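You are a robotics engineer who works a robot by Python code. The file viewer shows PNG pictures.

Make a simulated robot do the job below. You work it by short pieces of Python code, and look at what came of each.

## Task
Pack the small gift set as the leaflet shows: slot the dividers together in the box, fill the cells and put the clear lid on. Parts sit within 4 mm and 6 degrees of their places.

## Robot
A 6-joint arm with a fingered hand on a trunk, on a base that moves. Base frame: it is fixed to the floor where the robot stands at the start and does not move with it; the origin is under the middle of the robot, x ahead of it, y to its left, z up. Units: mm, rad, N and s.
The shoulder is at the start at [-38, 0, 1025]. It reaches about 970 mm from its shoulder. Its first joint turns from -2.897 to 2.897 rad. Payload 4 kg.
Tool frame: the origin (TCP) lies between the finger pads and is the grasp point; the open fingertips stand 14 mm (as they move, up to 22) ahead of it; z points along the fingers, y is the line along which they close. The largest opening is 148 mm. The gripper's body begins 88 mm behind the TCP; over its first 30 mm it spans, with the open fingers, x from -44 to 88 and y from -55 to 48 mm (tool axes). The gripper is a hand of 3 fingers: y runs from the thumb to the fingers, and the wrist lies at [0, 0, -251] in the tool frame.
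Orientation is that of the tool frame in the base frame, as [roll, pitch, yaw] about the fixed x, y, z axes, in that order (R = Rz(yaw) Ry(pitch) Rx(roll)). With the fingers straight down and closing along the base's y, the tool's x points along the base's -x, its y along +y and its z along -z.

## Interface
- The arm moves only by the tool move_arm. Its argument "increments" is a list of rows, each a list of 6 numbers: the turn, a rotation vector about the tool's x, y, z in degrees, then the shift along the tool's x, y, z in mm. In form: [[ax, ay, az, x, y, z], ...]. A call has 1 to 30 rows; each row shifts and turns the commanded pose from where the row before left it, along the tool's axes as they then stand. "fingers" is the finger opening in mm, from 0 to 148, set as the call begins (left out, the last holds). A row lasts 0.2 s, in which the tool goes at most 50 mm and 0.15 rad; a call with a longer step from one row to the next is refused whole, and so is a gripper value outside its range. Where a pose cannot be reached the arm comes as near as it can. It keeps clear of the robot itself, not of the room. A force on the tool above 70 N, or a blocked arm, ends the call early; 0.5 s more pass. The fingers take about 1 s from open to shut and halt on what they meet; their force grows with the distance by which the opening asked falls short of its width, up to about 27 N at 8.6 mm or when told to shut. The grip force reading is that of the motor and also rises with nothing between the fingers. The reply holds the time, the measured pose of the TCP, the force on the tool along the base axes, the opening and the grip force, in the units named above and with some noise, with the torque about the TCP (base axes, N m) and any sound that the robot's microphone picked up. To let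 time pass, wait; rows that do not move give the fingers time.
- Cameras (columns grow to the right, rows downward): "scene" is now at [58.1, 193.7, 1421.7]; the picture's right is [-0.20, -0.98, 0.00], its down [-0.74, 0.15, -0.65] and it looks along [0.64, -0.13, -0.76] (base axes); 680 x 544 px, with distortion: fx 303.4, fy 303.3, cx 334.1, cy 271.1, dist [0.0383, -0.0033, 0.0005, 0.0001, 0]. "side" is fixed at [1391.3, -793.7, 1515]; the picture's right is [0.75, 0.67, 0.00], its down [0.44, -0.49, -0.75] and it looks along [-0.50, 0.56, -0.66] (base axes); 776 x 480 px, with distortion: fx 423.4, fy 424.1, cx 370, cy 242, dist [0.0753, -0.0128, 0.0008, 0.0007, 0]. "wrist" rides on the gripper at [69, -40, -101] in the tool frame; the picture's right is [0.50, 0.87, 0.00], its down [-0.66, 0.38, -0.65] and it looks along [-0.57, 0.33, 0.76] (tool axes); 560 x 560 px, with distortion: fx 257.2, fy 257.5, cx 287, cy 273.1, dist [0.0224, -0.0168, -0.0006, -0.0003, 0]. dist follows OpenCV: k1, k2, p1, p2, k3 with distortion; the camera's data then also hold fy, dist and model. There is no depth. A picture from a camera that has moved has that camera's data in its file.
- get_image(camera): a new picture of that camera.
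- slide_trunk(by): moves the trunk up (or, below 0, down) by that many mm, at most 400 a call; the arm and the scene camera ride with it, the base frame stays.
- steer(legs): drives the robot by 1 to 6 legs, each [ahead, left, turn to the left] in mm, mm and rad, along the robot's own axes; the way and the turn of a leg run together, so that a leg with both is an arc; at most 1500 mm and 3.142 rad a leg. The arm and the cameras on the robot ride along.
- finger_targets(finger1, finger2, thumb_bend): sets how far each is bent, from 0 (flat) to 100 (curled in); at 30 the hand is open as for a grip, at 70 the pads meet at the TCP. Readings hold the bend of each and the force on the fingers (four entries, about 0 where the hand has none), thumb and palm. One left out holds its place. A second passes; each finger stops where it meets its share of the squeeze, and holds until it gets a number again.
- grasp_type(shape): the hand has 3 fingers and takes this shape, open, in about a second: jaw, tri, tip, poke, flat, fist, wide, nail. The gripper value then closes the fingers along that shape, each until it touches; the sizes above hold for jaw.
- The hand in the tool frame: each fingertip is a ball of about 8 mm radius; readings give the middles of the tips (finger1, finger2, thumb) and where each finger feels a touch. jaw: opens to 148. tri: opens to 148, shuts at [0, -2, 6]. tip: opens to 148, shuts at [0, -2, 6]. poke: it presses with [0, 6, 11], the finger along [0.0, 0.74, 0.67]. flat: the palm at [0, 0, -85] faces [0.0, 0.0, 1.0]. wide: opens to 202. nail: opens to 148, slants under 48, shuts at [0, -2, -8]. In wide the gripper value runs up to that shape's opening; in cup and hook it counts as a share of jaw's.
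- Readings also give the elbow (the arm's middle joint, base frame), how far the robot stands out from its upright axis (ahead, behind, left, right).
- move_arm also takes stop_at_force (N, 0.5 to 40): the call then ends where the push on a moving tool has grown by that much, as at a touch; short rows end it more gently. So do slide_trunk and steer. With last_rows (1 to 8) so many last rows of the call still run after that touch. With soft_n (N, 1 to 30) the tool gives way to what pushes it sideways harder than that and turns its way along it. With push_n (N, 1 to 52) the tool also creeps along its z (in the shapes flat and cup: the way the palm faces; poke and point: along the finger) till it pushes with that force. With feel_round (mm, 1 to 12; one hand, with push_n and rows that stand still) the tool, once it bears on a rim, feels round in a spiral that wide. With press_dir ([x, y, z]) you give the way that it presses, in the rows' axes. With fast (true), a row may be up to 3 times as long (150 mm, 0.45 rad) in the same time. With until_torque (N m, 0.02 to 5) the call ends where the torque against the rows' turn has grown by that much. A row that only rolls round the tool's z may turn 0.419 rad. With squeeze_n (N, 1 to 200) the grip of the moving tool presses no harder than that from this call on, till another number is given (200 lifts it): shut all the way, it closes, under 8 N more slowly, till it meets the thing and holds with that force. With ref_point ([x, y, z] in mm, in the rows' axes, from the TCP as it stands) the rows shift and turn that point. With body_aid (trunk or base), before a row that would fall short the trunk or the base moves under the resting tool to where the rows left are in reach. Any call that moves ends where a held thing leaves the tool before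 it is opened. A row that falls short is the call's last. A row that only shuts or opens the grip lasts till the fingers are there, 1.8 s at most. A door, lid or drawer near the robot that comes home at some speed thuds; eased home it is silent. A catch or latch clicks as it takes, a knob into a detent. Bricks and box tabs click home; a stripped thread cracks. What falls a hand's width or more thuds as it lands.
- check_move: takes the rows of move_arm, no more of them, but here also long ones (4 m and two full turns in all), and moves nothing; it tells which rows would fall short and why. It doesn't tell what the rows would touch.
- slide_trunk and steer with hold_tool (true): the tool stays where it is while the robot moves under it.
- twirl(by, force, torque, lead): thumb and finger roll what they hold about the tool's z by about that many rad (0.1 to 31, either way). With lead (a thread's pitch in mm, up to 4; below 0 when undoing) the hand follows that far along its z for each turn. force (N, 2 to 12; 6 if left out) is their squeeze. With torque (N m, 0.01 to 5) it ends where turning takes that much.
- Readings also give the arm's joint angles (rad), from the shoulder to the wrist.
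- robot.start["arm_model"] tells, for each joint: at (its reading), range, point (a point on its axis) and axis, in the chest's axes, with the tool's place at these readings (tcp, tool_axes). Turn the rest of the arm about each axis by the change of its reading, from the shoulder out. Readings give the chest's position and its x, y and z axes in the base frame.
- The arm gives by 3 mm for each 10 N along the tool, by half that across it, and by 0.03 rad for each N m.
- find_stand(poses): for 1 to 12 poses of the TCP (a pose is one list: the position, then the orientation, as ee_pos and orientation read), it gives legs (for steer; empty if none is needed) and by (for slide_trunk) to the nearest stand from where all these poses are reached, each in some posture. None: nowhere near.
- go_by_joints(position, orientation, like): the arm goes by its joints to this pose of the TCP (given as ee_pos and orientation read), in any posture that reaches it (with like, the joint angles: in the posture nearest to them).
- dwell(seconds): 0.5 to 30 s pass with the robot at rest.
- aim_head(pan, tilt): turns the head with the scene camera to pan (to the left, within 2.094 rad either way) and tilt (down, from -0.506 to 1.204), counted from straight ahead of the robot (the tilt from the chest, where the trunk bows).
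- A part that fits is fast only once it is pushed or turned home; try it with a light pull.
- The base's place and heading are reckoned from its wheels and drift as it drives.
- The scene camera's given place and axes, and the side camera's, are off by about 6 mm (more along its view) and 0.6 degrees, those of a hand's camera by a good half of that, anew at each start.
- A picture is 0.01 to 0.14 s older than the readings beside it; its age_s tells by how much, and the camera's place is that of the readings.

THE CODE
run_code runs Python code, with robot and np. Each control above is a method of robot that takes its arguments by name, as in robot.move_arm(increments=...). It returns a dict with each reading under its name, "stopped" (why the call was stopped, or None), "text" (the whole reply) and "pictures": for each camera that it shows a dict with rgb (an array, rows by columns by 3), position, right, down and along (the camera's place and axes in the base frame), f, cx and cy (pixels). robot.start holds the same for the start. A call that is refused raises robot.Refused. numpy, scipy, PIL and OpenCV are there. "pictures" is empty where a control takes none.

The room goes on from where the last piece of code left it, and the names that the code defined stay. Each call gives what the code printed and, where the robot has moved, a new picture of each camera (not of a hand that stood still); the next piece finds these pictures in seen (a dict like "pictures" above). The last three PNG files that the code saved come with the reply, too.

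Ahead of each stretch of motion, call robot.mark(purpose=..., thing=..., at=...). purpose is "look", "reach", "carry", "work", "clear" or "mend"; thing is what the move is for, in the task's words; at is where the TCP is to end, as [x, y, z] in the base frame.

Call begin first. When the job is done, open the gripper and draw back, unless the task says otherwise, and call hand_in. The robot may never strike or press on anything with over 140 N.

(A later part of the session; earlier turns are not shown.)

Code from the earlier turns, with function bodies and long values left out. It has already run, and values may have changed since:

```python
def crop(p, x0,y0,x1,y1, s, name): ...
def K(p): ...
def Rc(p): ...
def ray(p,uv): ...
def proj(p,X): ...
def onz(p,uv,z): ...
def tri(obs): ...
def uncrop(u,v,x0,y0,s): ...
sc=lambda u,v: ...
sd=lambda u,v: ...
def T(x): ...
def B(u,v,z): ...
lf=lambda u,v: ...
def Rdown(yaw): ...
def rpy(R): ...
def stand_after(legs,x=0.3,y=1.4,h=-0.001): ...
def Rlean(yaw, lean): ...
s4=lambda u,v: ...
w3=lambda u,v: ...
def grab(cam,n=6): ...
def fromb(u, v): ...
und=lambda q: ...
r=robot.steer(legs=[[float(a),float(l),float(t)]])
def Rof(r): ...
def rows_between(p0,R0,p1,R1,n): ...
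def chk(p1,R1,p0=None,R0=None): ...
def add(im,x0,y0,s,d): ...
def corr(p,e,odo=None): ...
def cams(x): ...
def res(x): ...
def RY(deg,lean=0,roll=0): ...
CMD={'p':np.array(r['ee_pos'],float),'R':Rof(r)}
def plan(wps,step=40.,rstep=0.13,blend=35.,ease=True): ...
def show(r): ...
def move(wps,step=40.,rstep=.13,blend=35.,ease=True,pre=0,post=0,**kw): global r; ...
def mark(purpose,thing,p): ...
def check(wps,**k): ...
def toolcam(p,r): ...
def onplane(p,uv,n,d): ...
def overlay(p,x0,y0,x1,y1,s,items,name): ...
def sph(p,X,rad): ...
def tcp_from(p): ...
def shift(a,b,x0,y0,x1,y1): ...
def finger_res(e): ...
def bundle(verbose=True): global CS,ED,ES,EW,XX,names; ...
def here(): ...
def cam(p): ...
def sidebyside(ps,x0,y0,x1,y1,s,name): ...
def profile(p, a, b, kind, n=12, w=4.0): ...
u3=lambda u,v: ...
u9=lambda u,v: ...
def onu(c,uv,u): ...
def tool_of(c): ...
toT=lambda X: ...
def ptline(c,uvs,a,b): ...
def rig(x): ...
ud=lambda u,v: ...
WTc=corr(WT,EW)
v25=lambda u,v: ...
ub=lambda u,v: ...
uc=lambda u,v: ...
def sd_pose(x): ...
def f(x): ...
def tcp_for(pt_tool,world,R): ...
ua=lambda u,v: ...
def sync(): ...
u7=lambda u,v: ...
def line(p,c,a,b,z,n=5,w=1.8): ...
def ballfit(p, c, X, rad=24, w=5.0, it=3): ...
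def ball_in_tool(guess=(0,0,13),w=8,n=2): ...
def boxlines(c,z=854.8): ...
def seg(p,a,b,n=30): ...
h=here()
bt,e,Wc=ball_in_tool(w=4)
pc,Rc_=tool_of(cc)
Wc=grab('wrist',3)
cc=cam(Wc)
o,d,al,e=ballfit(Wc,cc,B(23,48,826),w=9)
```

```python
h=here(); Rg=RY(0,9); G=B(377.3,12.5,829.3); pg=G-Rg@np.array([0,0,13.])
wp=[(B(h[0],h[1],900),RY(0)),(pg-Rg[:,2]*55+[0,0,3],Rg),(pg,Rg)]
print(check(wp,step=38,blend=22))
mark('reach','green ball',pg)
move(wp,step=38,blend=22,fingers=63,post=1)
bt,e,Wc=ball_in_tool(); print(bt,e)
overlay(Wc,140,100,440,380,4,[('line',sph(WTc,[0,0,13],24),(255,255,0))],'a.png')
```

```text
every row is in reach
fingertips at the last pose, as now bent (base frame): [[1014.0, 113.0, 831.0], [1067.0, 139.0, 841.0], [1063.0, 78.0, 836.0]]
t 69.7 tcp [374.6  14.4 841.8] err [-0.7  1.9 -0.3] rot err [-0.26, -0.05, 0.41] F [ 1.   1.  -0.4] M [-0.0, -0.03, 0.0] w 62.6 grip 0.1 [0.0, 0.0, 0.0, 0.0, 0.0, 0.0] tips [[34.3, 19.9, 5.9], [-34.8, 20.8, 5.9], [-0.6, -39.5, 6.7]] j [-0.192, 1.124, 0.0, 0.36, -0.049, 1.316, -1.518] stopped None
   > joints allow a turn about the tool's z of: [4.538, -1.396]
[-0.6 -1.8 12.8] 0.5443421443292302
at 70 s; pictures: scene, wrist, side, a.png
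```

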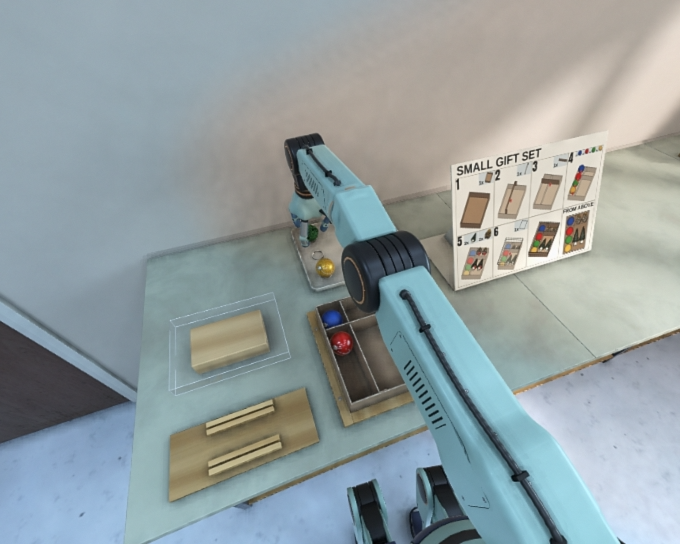

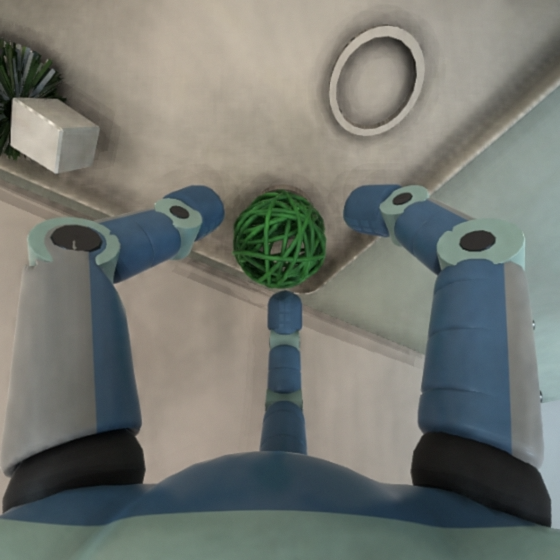

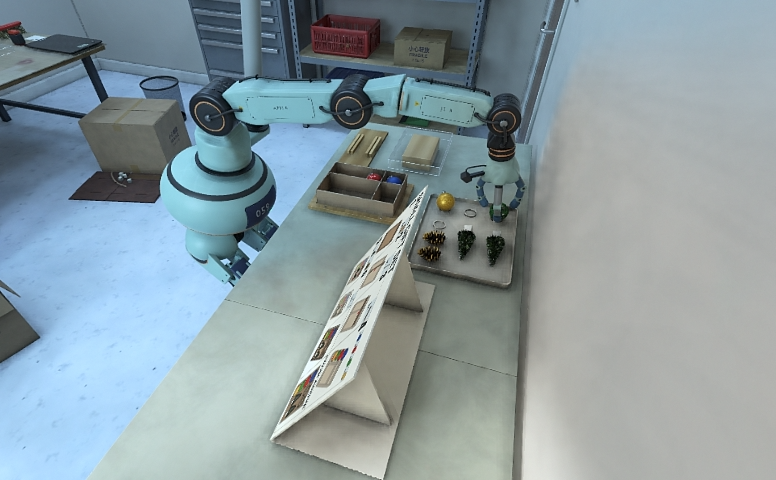

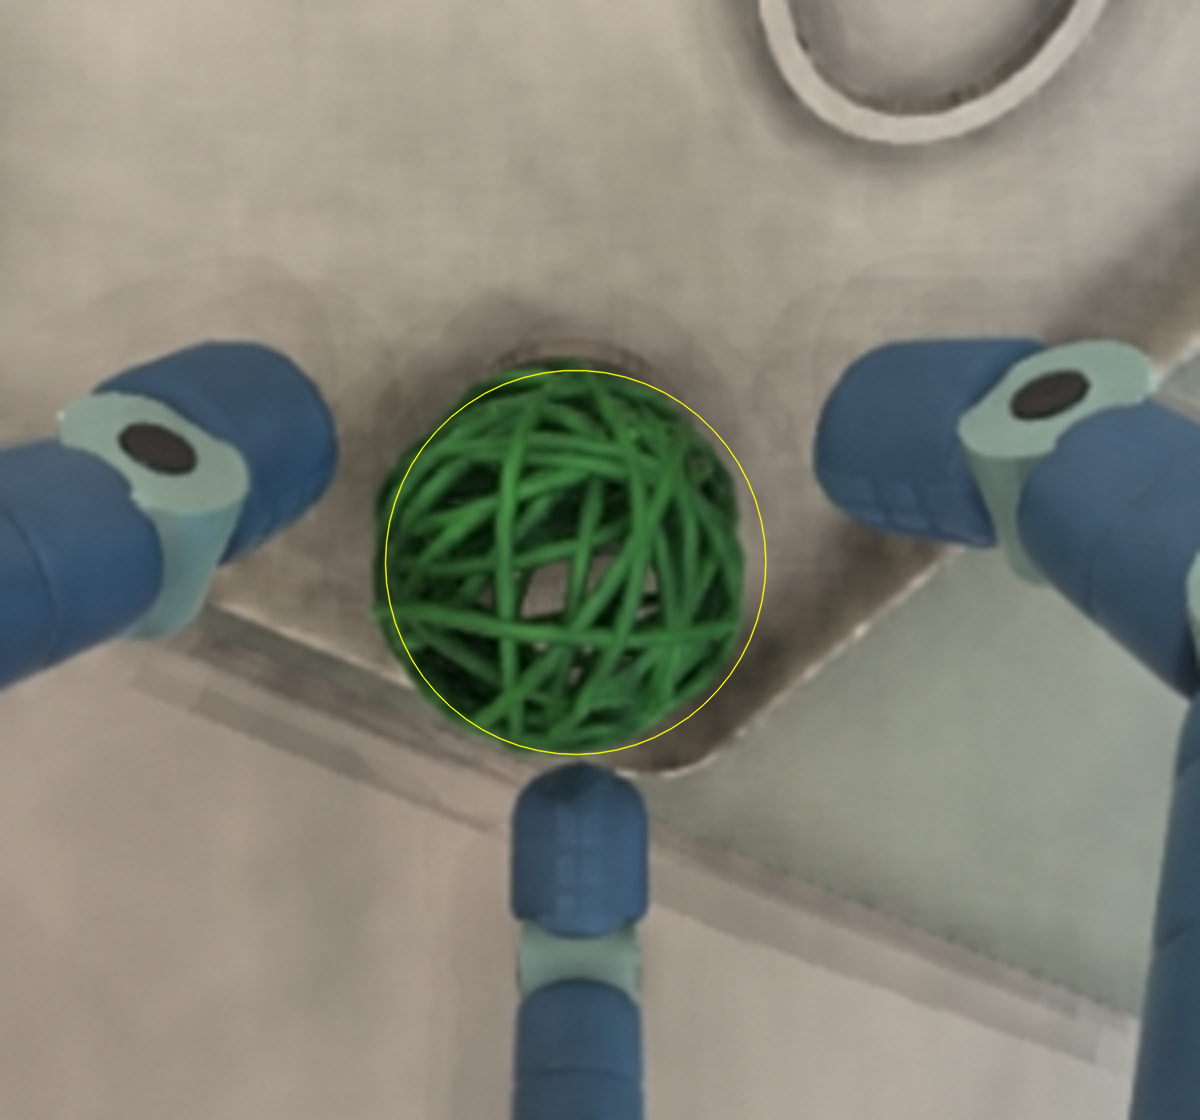

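```python
move([],pre=1,fingers=30,squeeze_n=6)
assert 36<r['width']<48
tg=B(-26.0,48,871)
mark('carry','green ball',tg)
move([(pg-Rg[:,2]*70,Rg),(B(-26,48,912),RY(0)),(B(-26,48,884),RY(0))],step=38,blend=22)
move([(tg,RY(0))],step=5,ease=False,stop_at_force=2.5)
bt,e,Wc=ball_in_tool(w=4); cc=cam(Wc); pc,Rc_=tool_of(cc); print(bt,e,T(pc+Rc_@bt))
overlay(Wc,0,0,560,420,2.5,boxlines(cc)+[('line',sph(WTc,[0.5,-0.6,12.5],24),(255,255,255)),('line',sph(cc,B(24,48,826),24),(255,255,255))],'a.png')
```

```text
t 70.9 tcp [374.7  14.4 842. ] err [-0.6  1.9 -0.1] rot err [-0.26, -0.17, 0.41] F [ 0.2  0.2 -0.5] M [0.0, 0.01, 0.05] w 41.5 grip 6.5 [5.3, 5.3, 0.1, 0.0, 5.3, 0.1] tips [[24.7, 14.1, 5.4], [-24.2, 14.2, 5.9], [0.1, -28.0, 6.1]] j [-0.192, 1.122, 0.0, 0.363, -0.049, 1.312, -1.518] stopped None
   > mean force: [0.31, -0.18, 0.09]
   > touch: [[20.3, 12.6, 6.1], [-19.6, 10.7, 7.3], [0.3, -22.8, 6.8]]
   > joints allow a turn about the tool's z of: [4.538, -1.396]
t 74.3 tcp [-24.3  47.4 883.9] err [ 1.7 -0.6 -0.1] rot err [-0.26, -0.11, 0.16] F [-0.3 -0.3  0. ] M [-0.01, 0.05, 0.01] w 41.2 grip 6.3 [5.4, 5.4, 0.0, 0.1, 4.4, 0.0] tips [[25.4, 15.6, 4.5], [-23.9, 15.3, 5.7], [0.1, -28.0, 6.1]] j [-0.349, 0.042, 0.0, 2.251, -0.113, 0.672, -1.276] stopped None
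   > touch: [[20.2, 11.9, 5.2], [-19.6, 11.5, 6.4], [-0.3, -23.1, 7.4]]
   > joints allow a turn about the tool's z of: [4.189, -1.745]
t 75.3 tcp [-25.6  47.4 870.1] err [ 0.4 -0.6 -0.9] rot err [-0.26, -0.23, 0.16] F [ 0.3  0.3 -0.4] M [-0.02, -0.01, -0.02] w 41.2 grip 6.1 [5.5, 5.4, 0.0, 0.1, 4.4, 0.1] tips [[25.4, 15.6, 4.5], [-23.9, 15.3, 5.7], [0.1, -28.0, 6.1]] j [-0.347, 0.072, 0.0, 2.262, -0.119, 0.632, -1.272] stopped None
   > touch: [[20.0, 11.8, 5.7], [-20.3, 12.2, 7.3], [-0.1, -22.7, 6.9]]
   > joints allow a turn about the tool's z of: [4.189, -1.745]
[-0.1  0.1 13. ] 0.7674560073608032 [-25.   47.9 857. ]
at 75 s; pictures: scene, wrist, side, a.png
```

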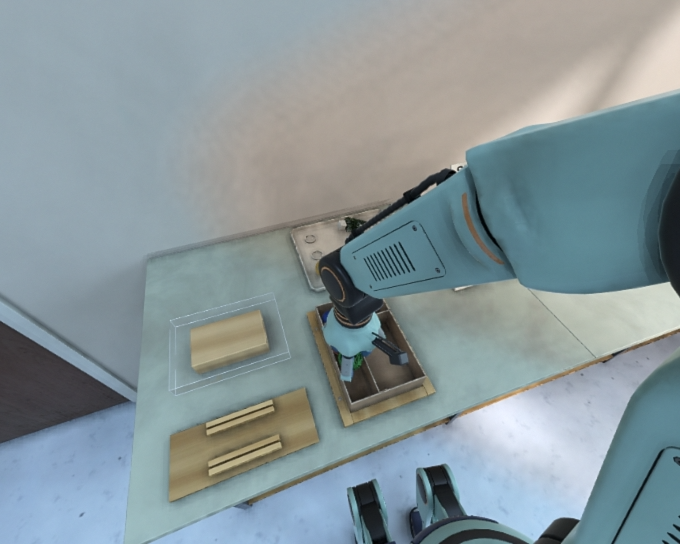

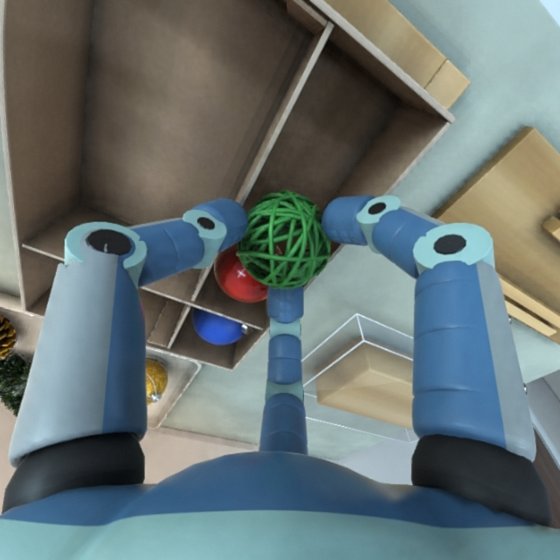

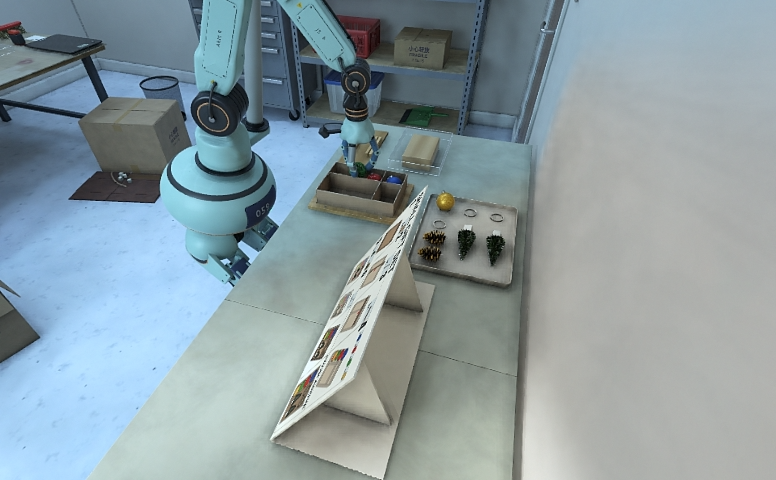

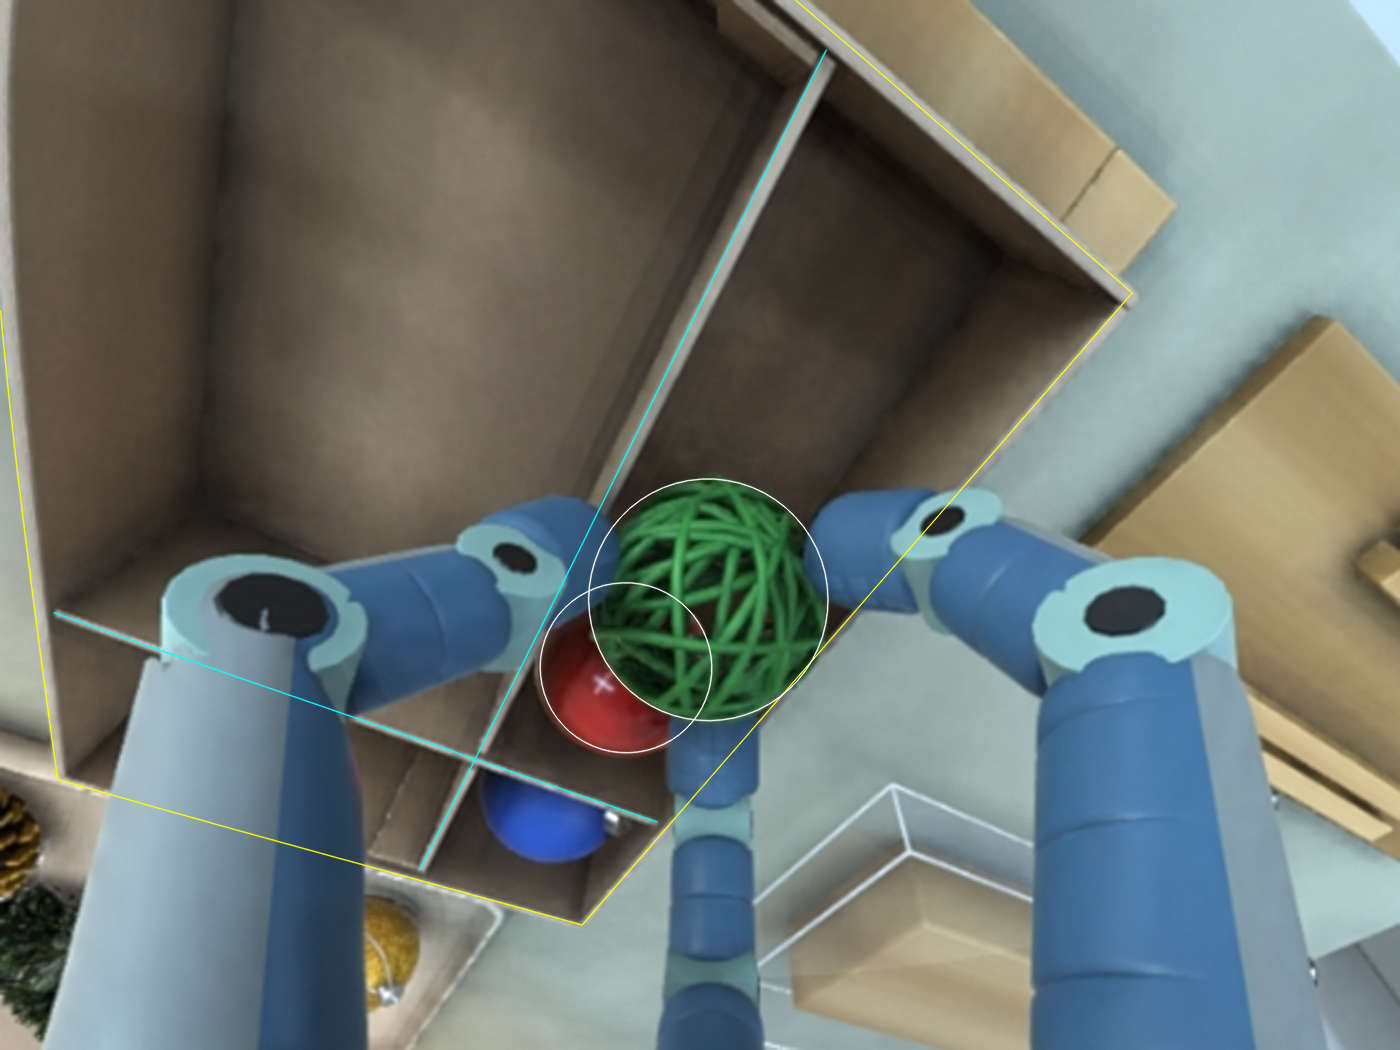

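```python
mark('clear','green ball',CMD['p']+[0,0,27])
move([],pre=3,fingers=54)
Wc=grab('wrist',3); cc=cam(Wc)
o,d,al,e=ballfit(Wc,cc,B(-26,48,826),w=7); print('green',T(o+d*(826-o[2])/d[2]),e)
crop(Wc,140,60,440,340,4,'a.png')
h=here()
mark('reach','gold ball',B(236.3,12.3,843.5))
move([(B(h[0],h[1],897),RY(0)),(B(236.3,12.0,897),RY(0)),(B(236.3,12.0,843.5),RY(0))],step=38,blend=22,fingers=63,post=1)
bt,e,Wc=ball_in_tool(); print(bt,e)
```

```text
t 76.7 tcp [-25.8  47.4 870.2] err [ 0.2 -0.6 -0.8] rot err [-0.26, -0.23, 0.16] F [-1.1 -0.5  0.4] M [-0.03, -0.02, 0.04] w 53.8 grip 0.1 [0.0, 0.0, 0.1, 0.0, 0.1, 0.1] tips [[32.2, 17.8, 6.1], [-29.6, 18.2, 6.4], [0.3, -35.4, 5.7]] j [-0.347, 0.07, 0.0, 2.262, -0.119, 0.632, -1.272] stopped None
   > mean force: [0.06, -0.09, 0.13]
   > joints allow a turn about the tool's z of: [4.189, -1.745]
green [-31.7  45.6 826. ] 0.7127441721218035
t 79.4 tcp [236.4  13.1 842.6] err [ 0.1  1.1 -0.9] rot err [-0.26, -0.11, 0.16] F [-0.3  0.3  0. ] M [-0.03, 0.0, 0.0] w 62.5 grip 0.1 [0.0, 0.0, 0.0, 0.0, 0.0, 0.0] tips [[34.6, 19.9, 6.2], [-33.9, 20.0, 5.6], [0.0, -40.0, 5.8]] j [-0.199, 0.667, 0.0, 1.276, -0.051, 1.014, -1.489] stopped None
   > joints allow a turn about the tool's z of: [4.363, -1.396]
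[ 1.4  0.3 12.2] 0.433956605692143
at 79 s; pictures: scene, wrist, side, a.png
```

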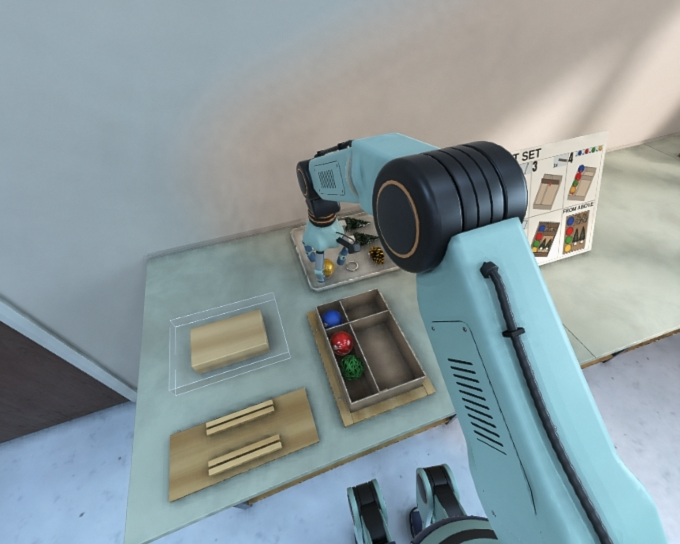

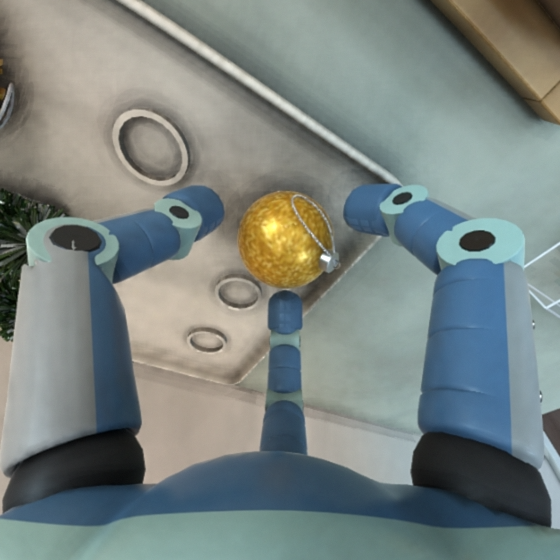

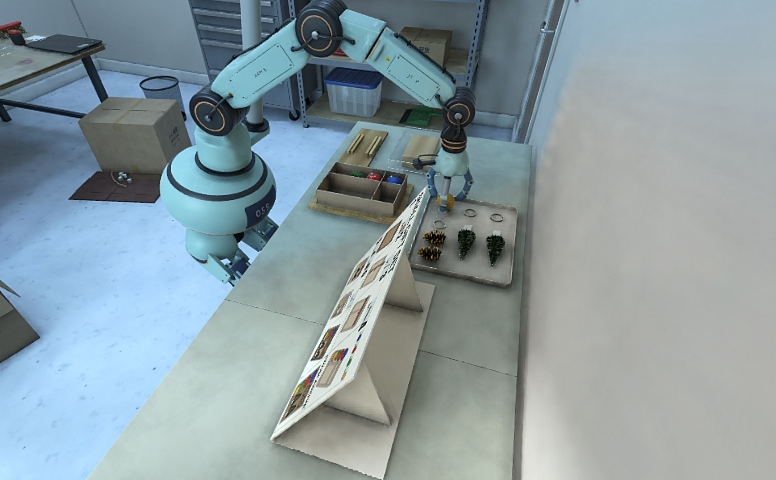

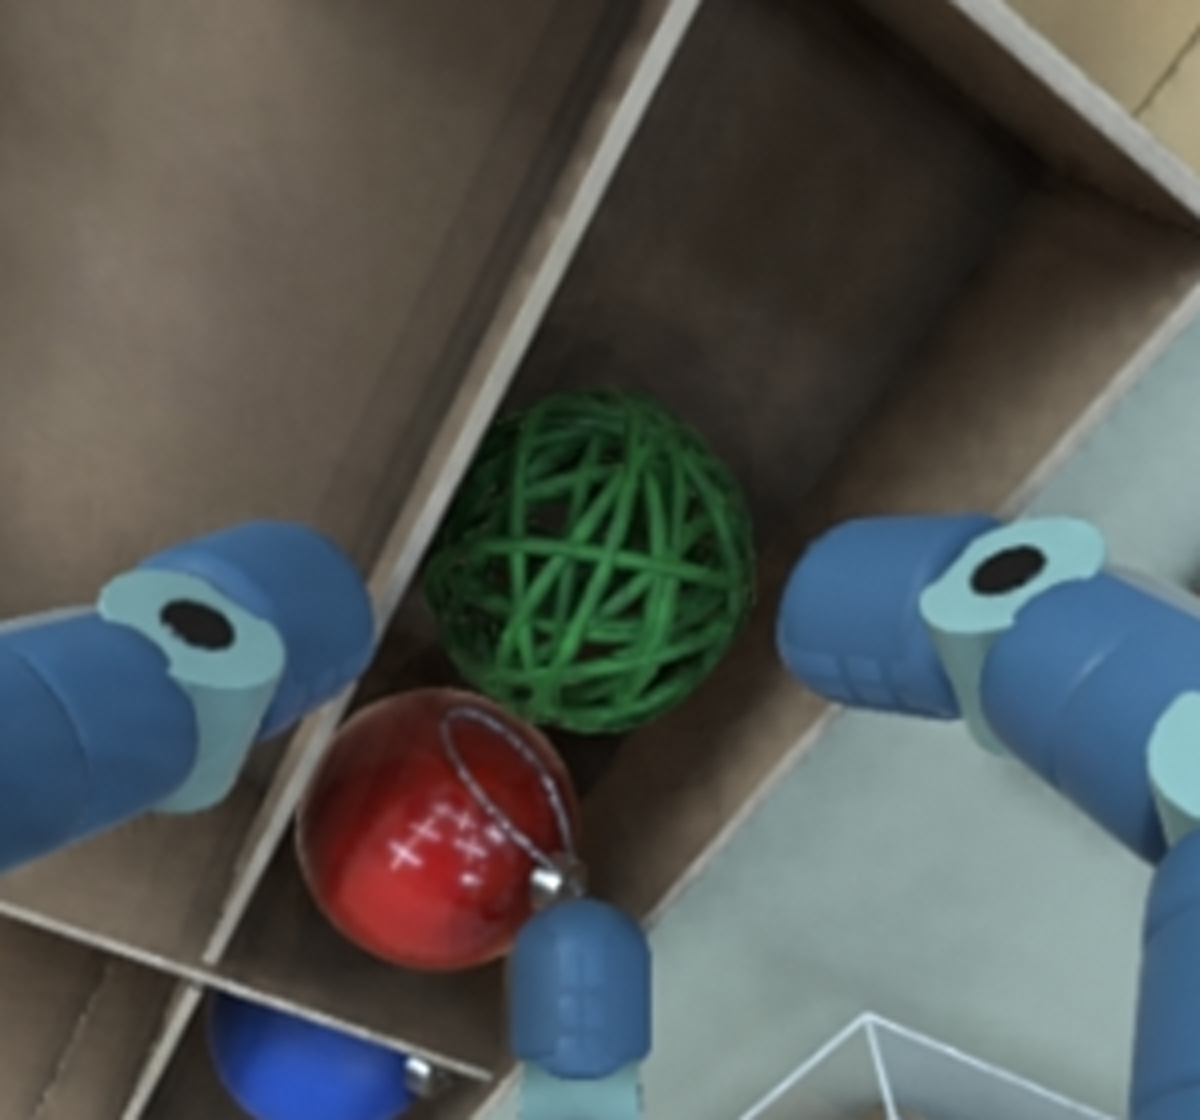

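```python
Sx=grab('scene',8); cS=cam(Sx); it=[]
for nm,g_ in [('blue',(81,48)),('red',(24,48)),('green',(-31,46))]:
    o,d,al,e=ballfit(Sx,cS,B(*g_,826),w=2.5); X_=o+d*(826-o[2])/d[2]; print(nm,T(X_),round(np.linalg.norm(X_-o)*np.sin(al),1),e); it.append(('line',sph(cS,X_,24),(255,255,0)))
overlay(Sx,305,285,430,420,9,it+boxlines(cS),'a.png'); crop(Sx,305,285,430,420,9,'b.png')
```

```text
blue [ 86.1  48.7 826. ] 22.1 0.4169322265323384
red [ 24.5  48.  826. ] 23.8 0.33501611433336287
green [-30.4  48.9 826. ] 24.1 0.509359098422071
at 79 s; pictures: a.png, b.png
```

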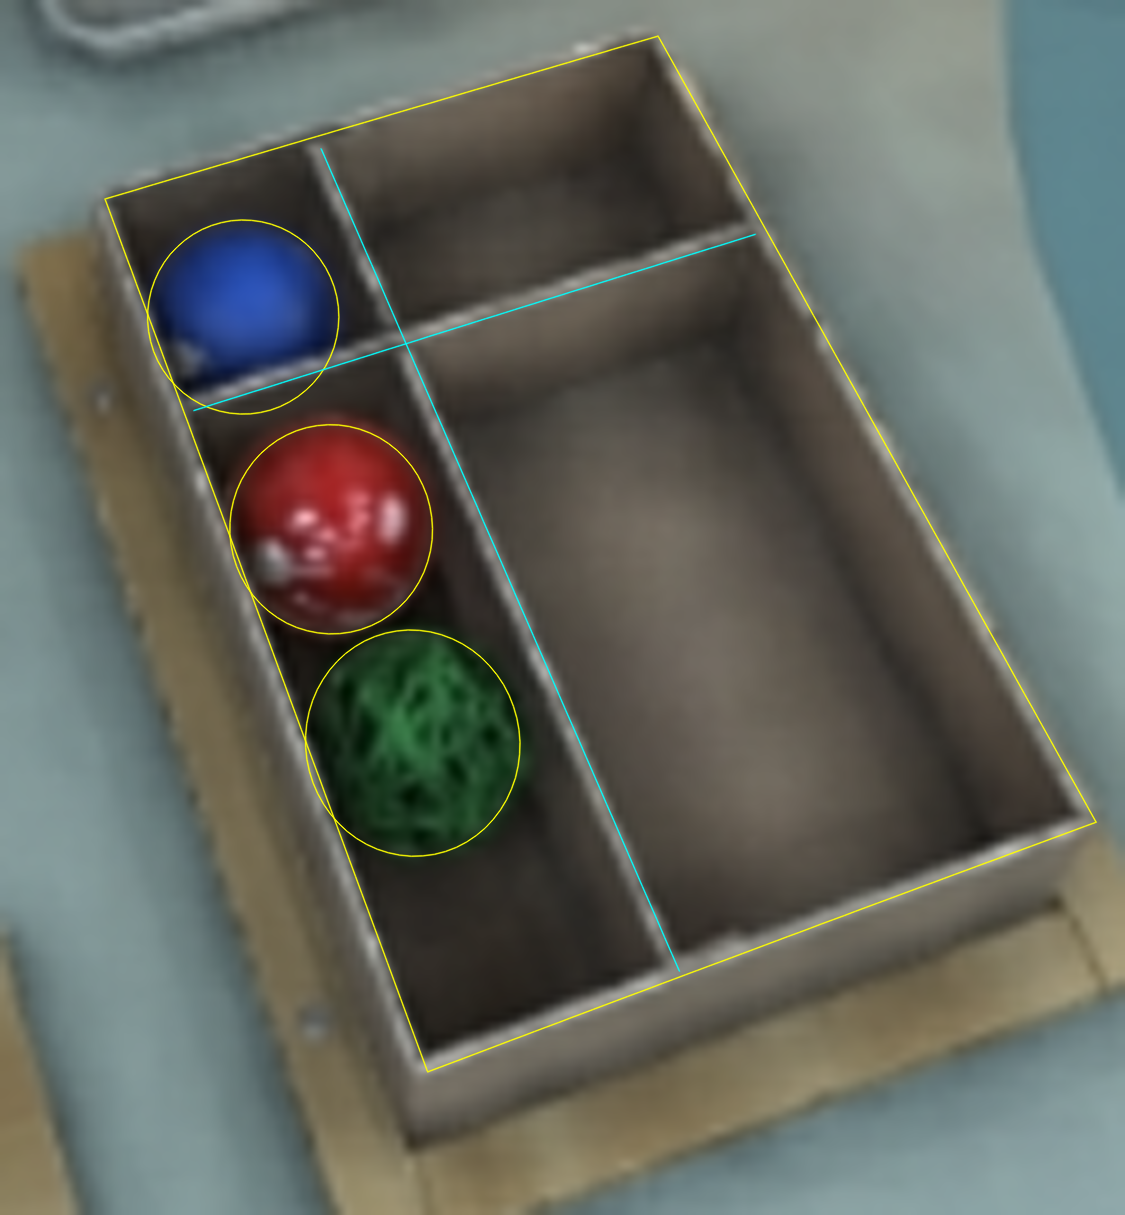

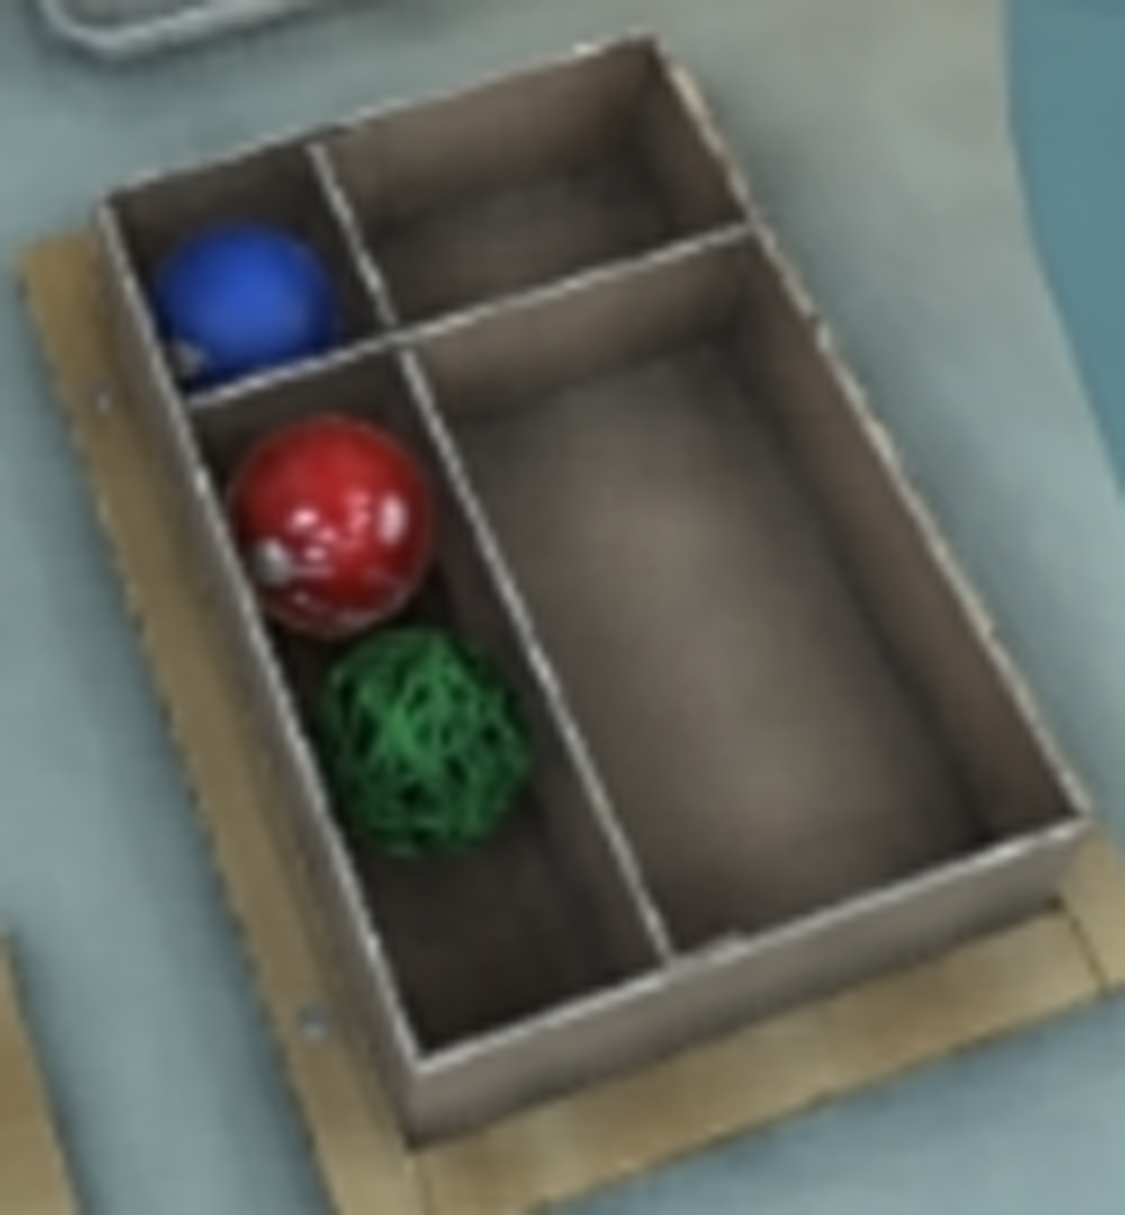

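```python
move([],pre=1,fingers=30,squeeze_n=6)
assert 36<r['width']<48
tg=B(-74,48.3,871)
mark('carry','gold ball',B(-78,48.3,871))
h=here()
move([(B(h[0],h[1],912),RY(0)),(B(-74,48.3,912),RY(0)),(B(-74,48.3,884),RY(0))],step=38,blend=22)
move([(tg,RY(0))],step=5,ease=False,stop_at_force=2.5)
bt,e,Wc=ball_in_tool(w=4); cc=cam(Wc); pc,Rc_=tool_of(cc); print(bt,e,T(pc+Rc_@bt))
overlay(Wc,100,60,500,420,3.5,boxlines(cc)+[('line',sph(WTc,[0.7,-0.6,12.5],24),(255,255,255)),('line',sph(cc,B(24,48,826),24),(255,255,255)),('line',sph(cc,B(-32,46,826),23.5),(255,255,255))],'a.png')
```

```text
t 80.5 tcp [236.4  13.2 842.8] err [ 0.1  1.2 -0.7] rot err [-0.26, -0.23, 0.16] F [-0.8 -0.5 -0.1] M [0.0, -0.01, 0.02] w 44.6 grip 5.8 [4.7, 5.0, 0.0, 0.1, 4.5, 0.0] tips [[25.9, 14.4, 4.0], [-25.2, 14.7, 5.9], [0.4, -28.9, 6.5]] j [-0.199, 0.665, 0.0, 1.276, -0.051, 1.014, -1.487] stopped None
   > mean force: [0.16, 0.18, 0.22]
   > touch: [[22.6, 11.7, 7.2], [-20.0, 12.1, 6.8], [0.4, -23.0, 7.7]]
   > joints allow a turn about the tool's z of: [4.363, -1.396]
t 83.3 tcp [-74.5  47.8 884.2] err [-0.5 -0.5  0.2] rot err [-0.49, -0.06, 0.11] F [-0.3  0.3 -0.6] M [-0.02, 0.01, 0.0] w 44.7 grip 6.0 [4.2, 4.5, 0.0, 0.1, 4.3, 0.0] tips [[25.9, 14.4, 4.0], [-26.2, 14.3, 6.4], [0.2, -28.9, 5.1]] j [-0.384, -0.059, 0.0, 2.395, -0.129, 0.635, -1.227] stopped None
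   > touch: [[20.6, 11.7, 7.9], [-20.5, 11.9, 7.2], [-0.5, -22.6, 7.2]]
   > joints allow a turn about the tool's z of: [4.189, -1.745]
t 84.4 tcp [-73.9  47.6 871.7] err [ 0.1 -0.7  0.7] rot err [-0.26, -0.0, 0.11] F [ 0.9 -0.1  0.7] M [-0.03, 0.05, 0.03] w 44.7 grip 6.2 [4.3, 4.3, 0.1, 0.0, 4.4, 0.1] tips [[25.9, 14.4, 4.0], [-26.2, 14.3, 6.4], [0.2, -28.9, 5.1]] j [-0.38, -0.024, 0.0, 2.409, -0.136, 0.586, -1.22] stopped None
   > touch: [[21.3, 10.8, 7.3], [-21.4, 12.1, 7.1], [0.2, -23.1, 7.3]]
   > joints allow a turn about the tool's z of: [4.189, -1.745]
[ 1.5 -0.4 11.5] 0.4365205617491693 [-75.2  48.4 859.4]
at 84 s; pictures: scene, wrist, side, a.png
```

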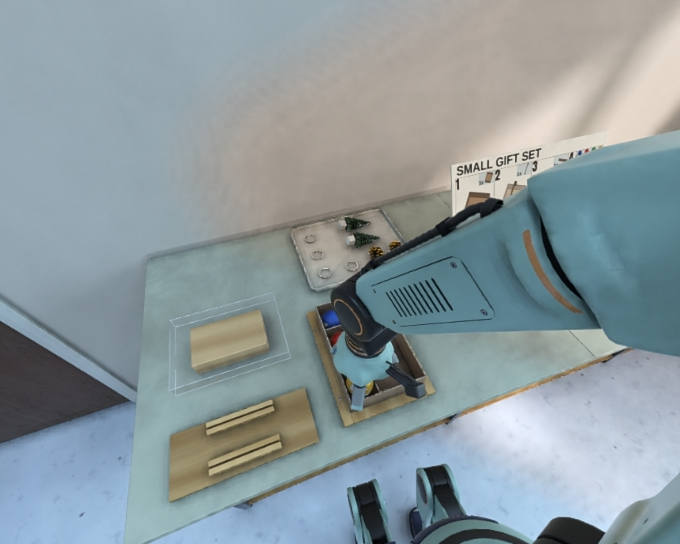

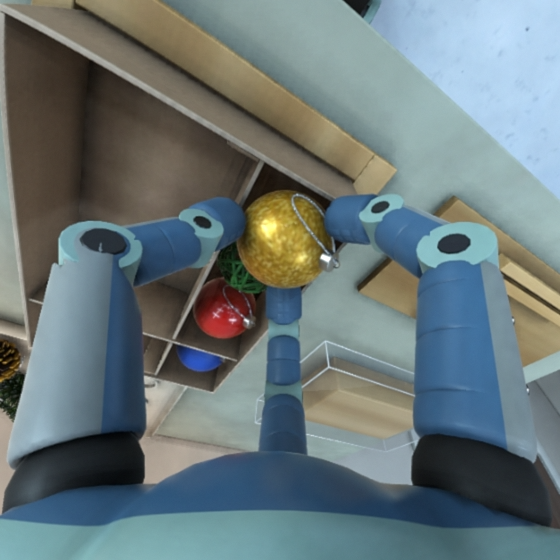

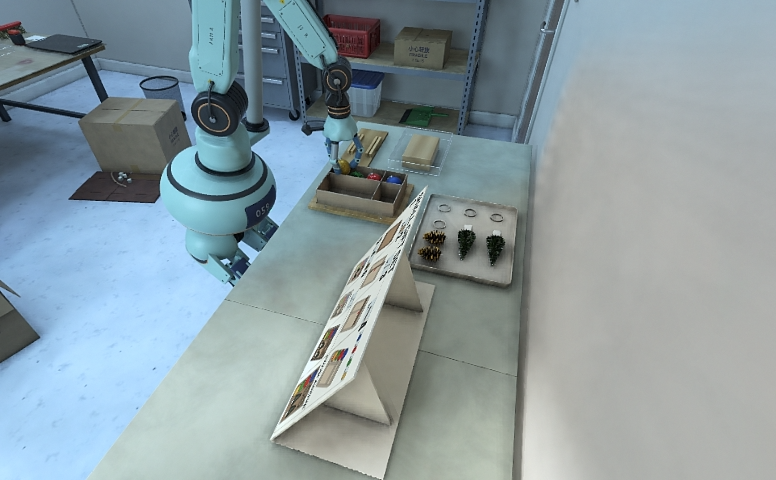

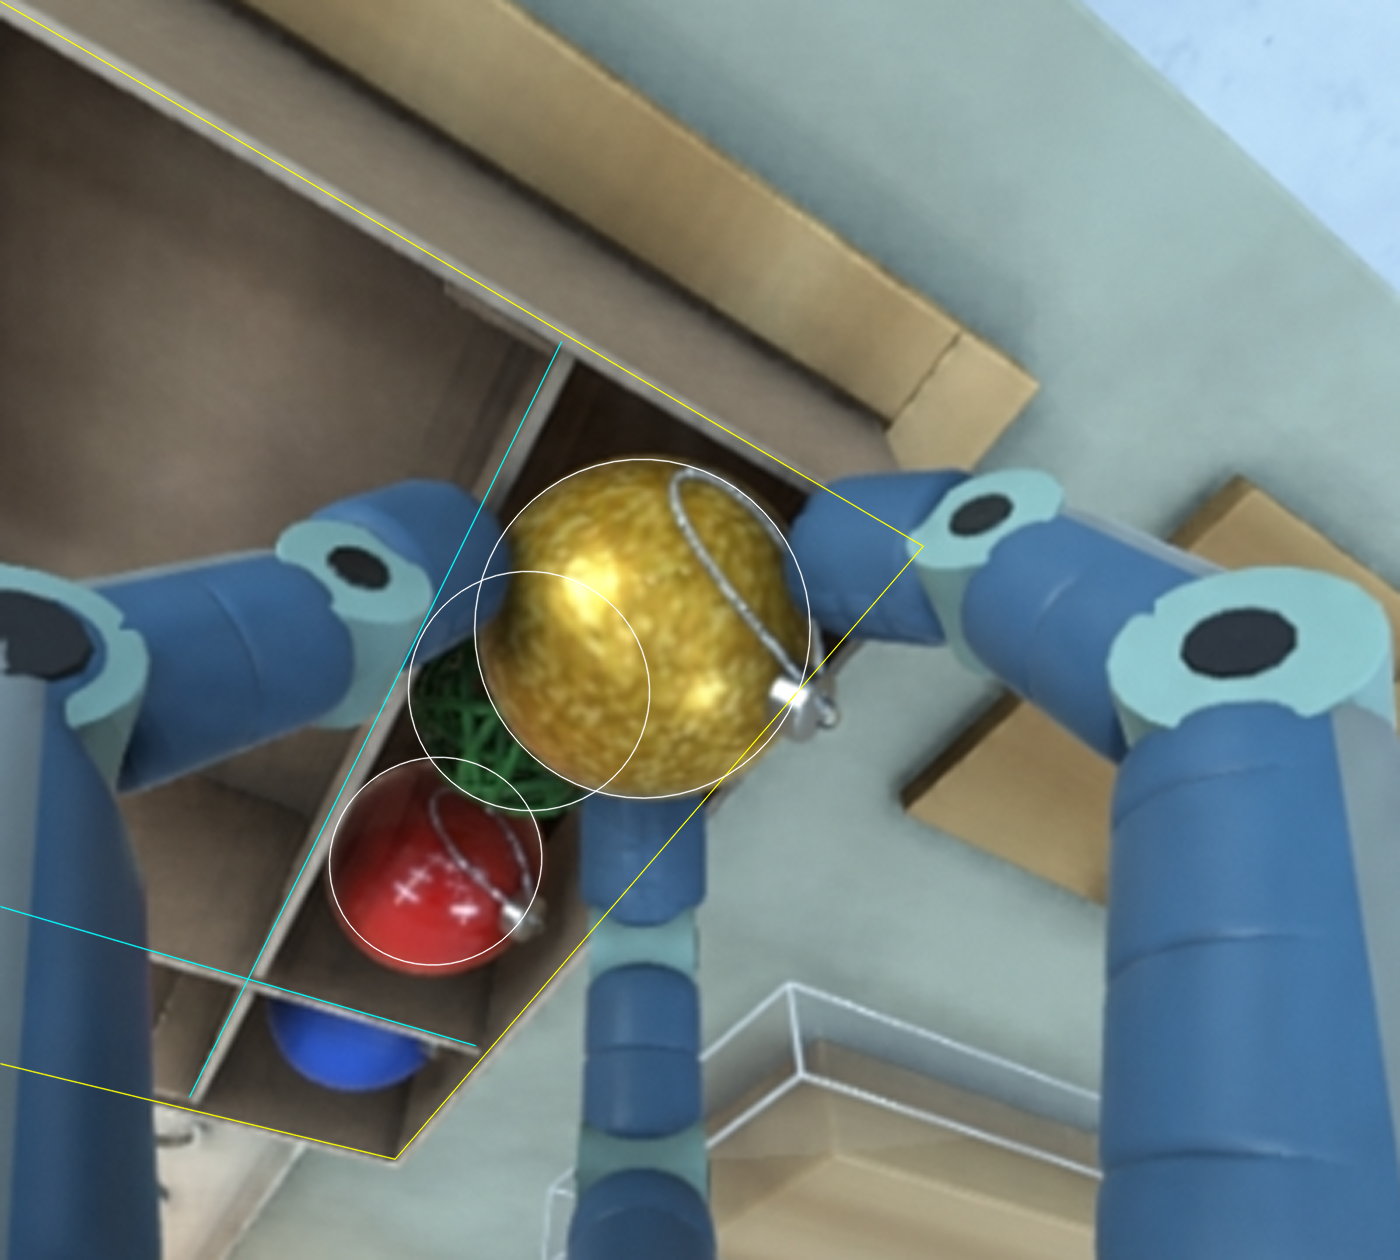

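```python
h0=here()
mark('mend','green ball',B(h0[0]+15,h0[1],871))
move([(B(h0[0]+8,h0[1],870.5),RY(0))],step=8,ease=False,stop_at_force=3) if False else None
rows1,p1,R1=plan([(B(h0[0]+9,h0[1],870.5),RY(0))],step=4.5,ease=False)
rows=rows1+[[0,0,0,-2.0,0,0]]*3
r=robot.move_arm(increments=rows,stop_at_force=3); CMD['p']=B(h0[0]+15,h0[1],870.5); show(r)
if r['stopped']: sync()
mark('carry','gold ball',B(h0[0]-1.2,h0[1]+0.5,871))
move([(B(h0[0]-1.2,h0[1]+0.5,871),RY(0))],step=8,ease=False,post=1)
bt,e,Wc=ball_in_tool(w=4); cc=cam(Wc); pc,Rc_=tool_of(cc); print(bt,e,T(pc+Rc_@bt))
overlay(Wc,100,60,500,420,3.5,boxlines(cc)+[('line',sph(WTc,[0.7,-0.6,12.5],24),(255,255,255)),('line',sph(cc,B(24,48,826),24),(255,255,255)),('line',sph(cc,B(-27,46,826),23.5),(255,255,255))],'a.png')
```

```text
t 86.0 tcp [-57.6  47.8 870.6] err [ 1.4 -0.5  0.1] rot err [-0.26, -0.11, 0.11] F [-0.4 -0.1 -0.1] M [-0.03, -0.03, 0.02] w 44.7 grip 6.6 [4.6, 4.5, 0.0, 0.1, 4.7, 0.1] tips [[26.7, 15.4, 5.2], [-25.4, 15.5, 6.4], [0.2, -28.9, 5.1]] j [-0.368, 0.009, 0.0, 2.363, -0.131, 0.595, -1.239] stopped None
   > touch: [[22.3, 11.7, 6.8], [-20.0, 11.3, 6.9], [0.5, -22.9, 6.5]]
   > joints allow a turn about the tool's z of: [4.189, -1.745]
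t 86.9 tcp [-75.8  48.  870.1] err [-0.6 -0.8 -0.9] rot err [-0.26, -0.11, 0.11] F [ 0.1 -0.9 -0.1] M [-0.03, 0.0, 0.0] w 45.1 grip 6.5 [5.2, 5.0, 0.0, 0.0, 4.5, 0.0] tips [[26.1, 14.2, 4.7], [-25.0, 15.2, 5.8], [0.2, -28.9, 5.1]] j [-0.384, -0.026, 0.0, 2.412, -0.14, 0.583, -1.215] stopped None
   > touch: [[20.8, 12.0, 6.4], [-20.6, 12.0, 7.0], [0.2, -22.9, 7.1]]
   > joints allow a turn about the tool's z of: [4.189, -1.745]
[ 1.6 -0.2 11.5] 0.44429315732816665 [-76.1  48.2 857.4]
at 87 s; pictures: scene, wrist, side, a.png
```

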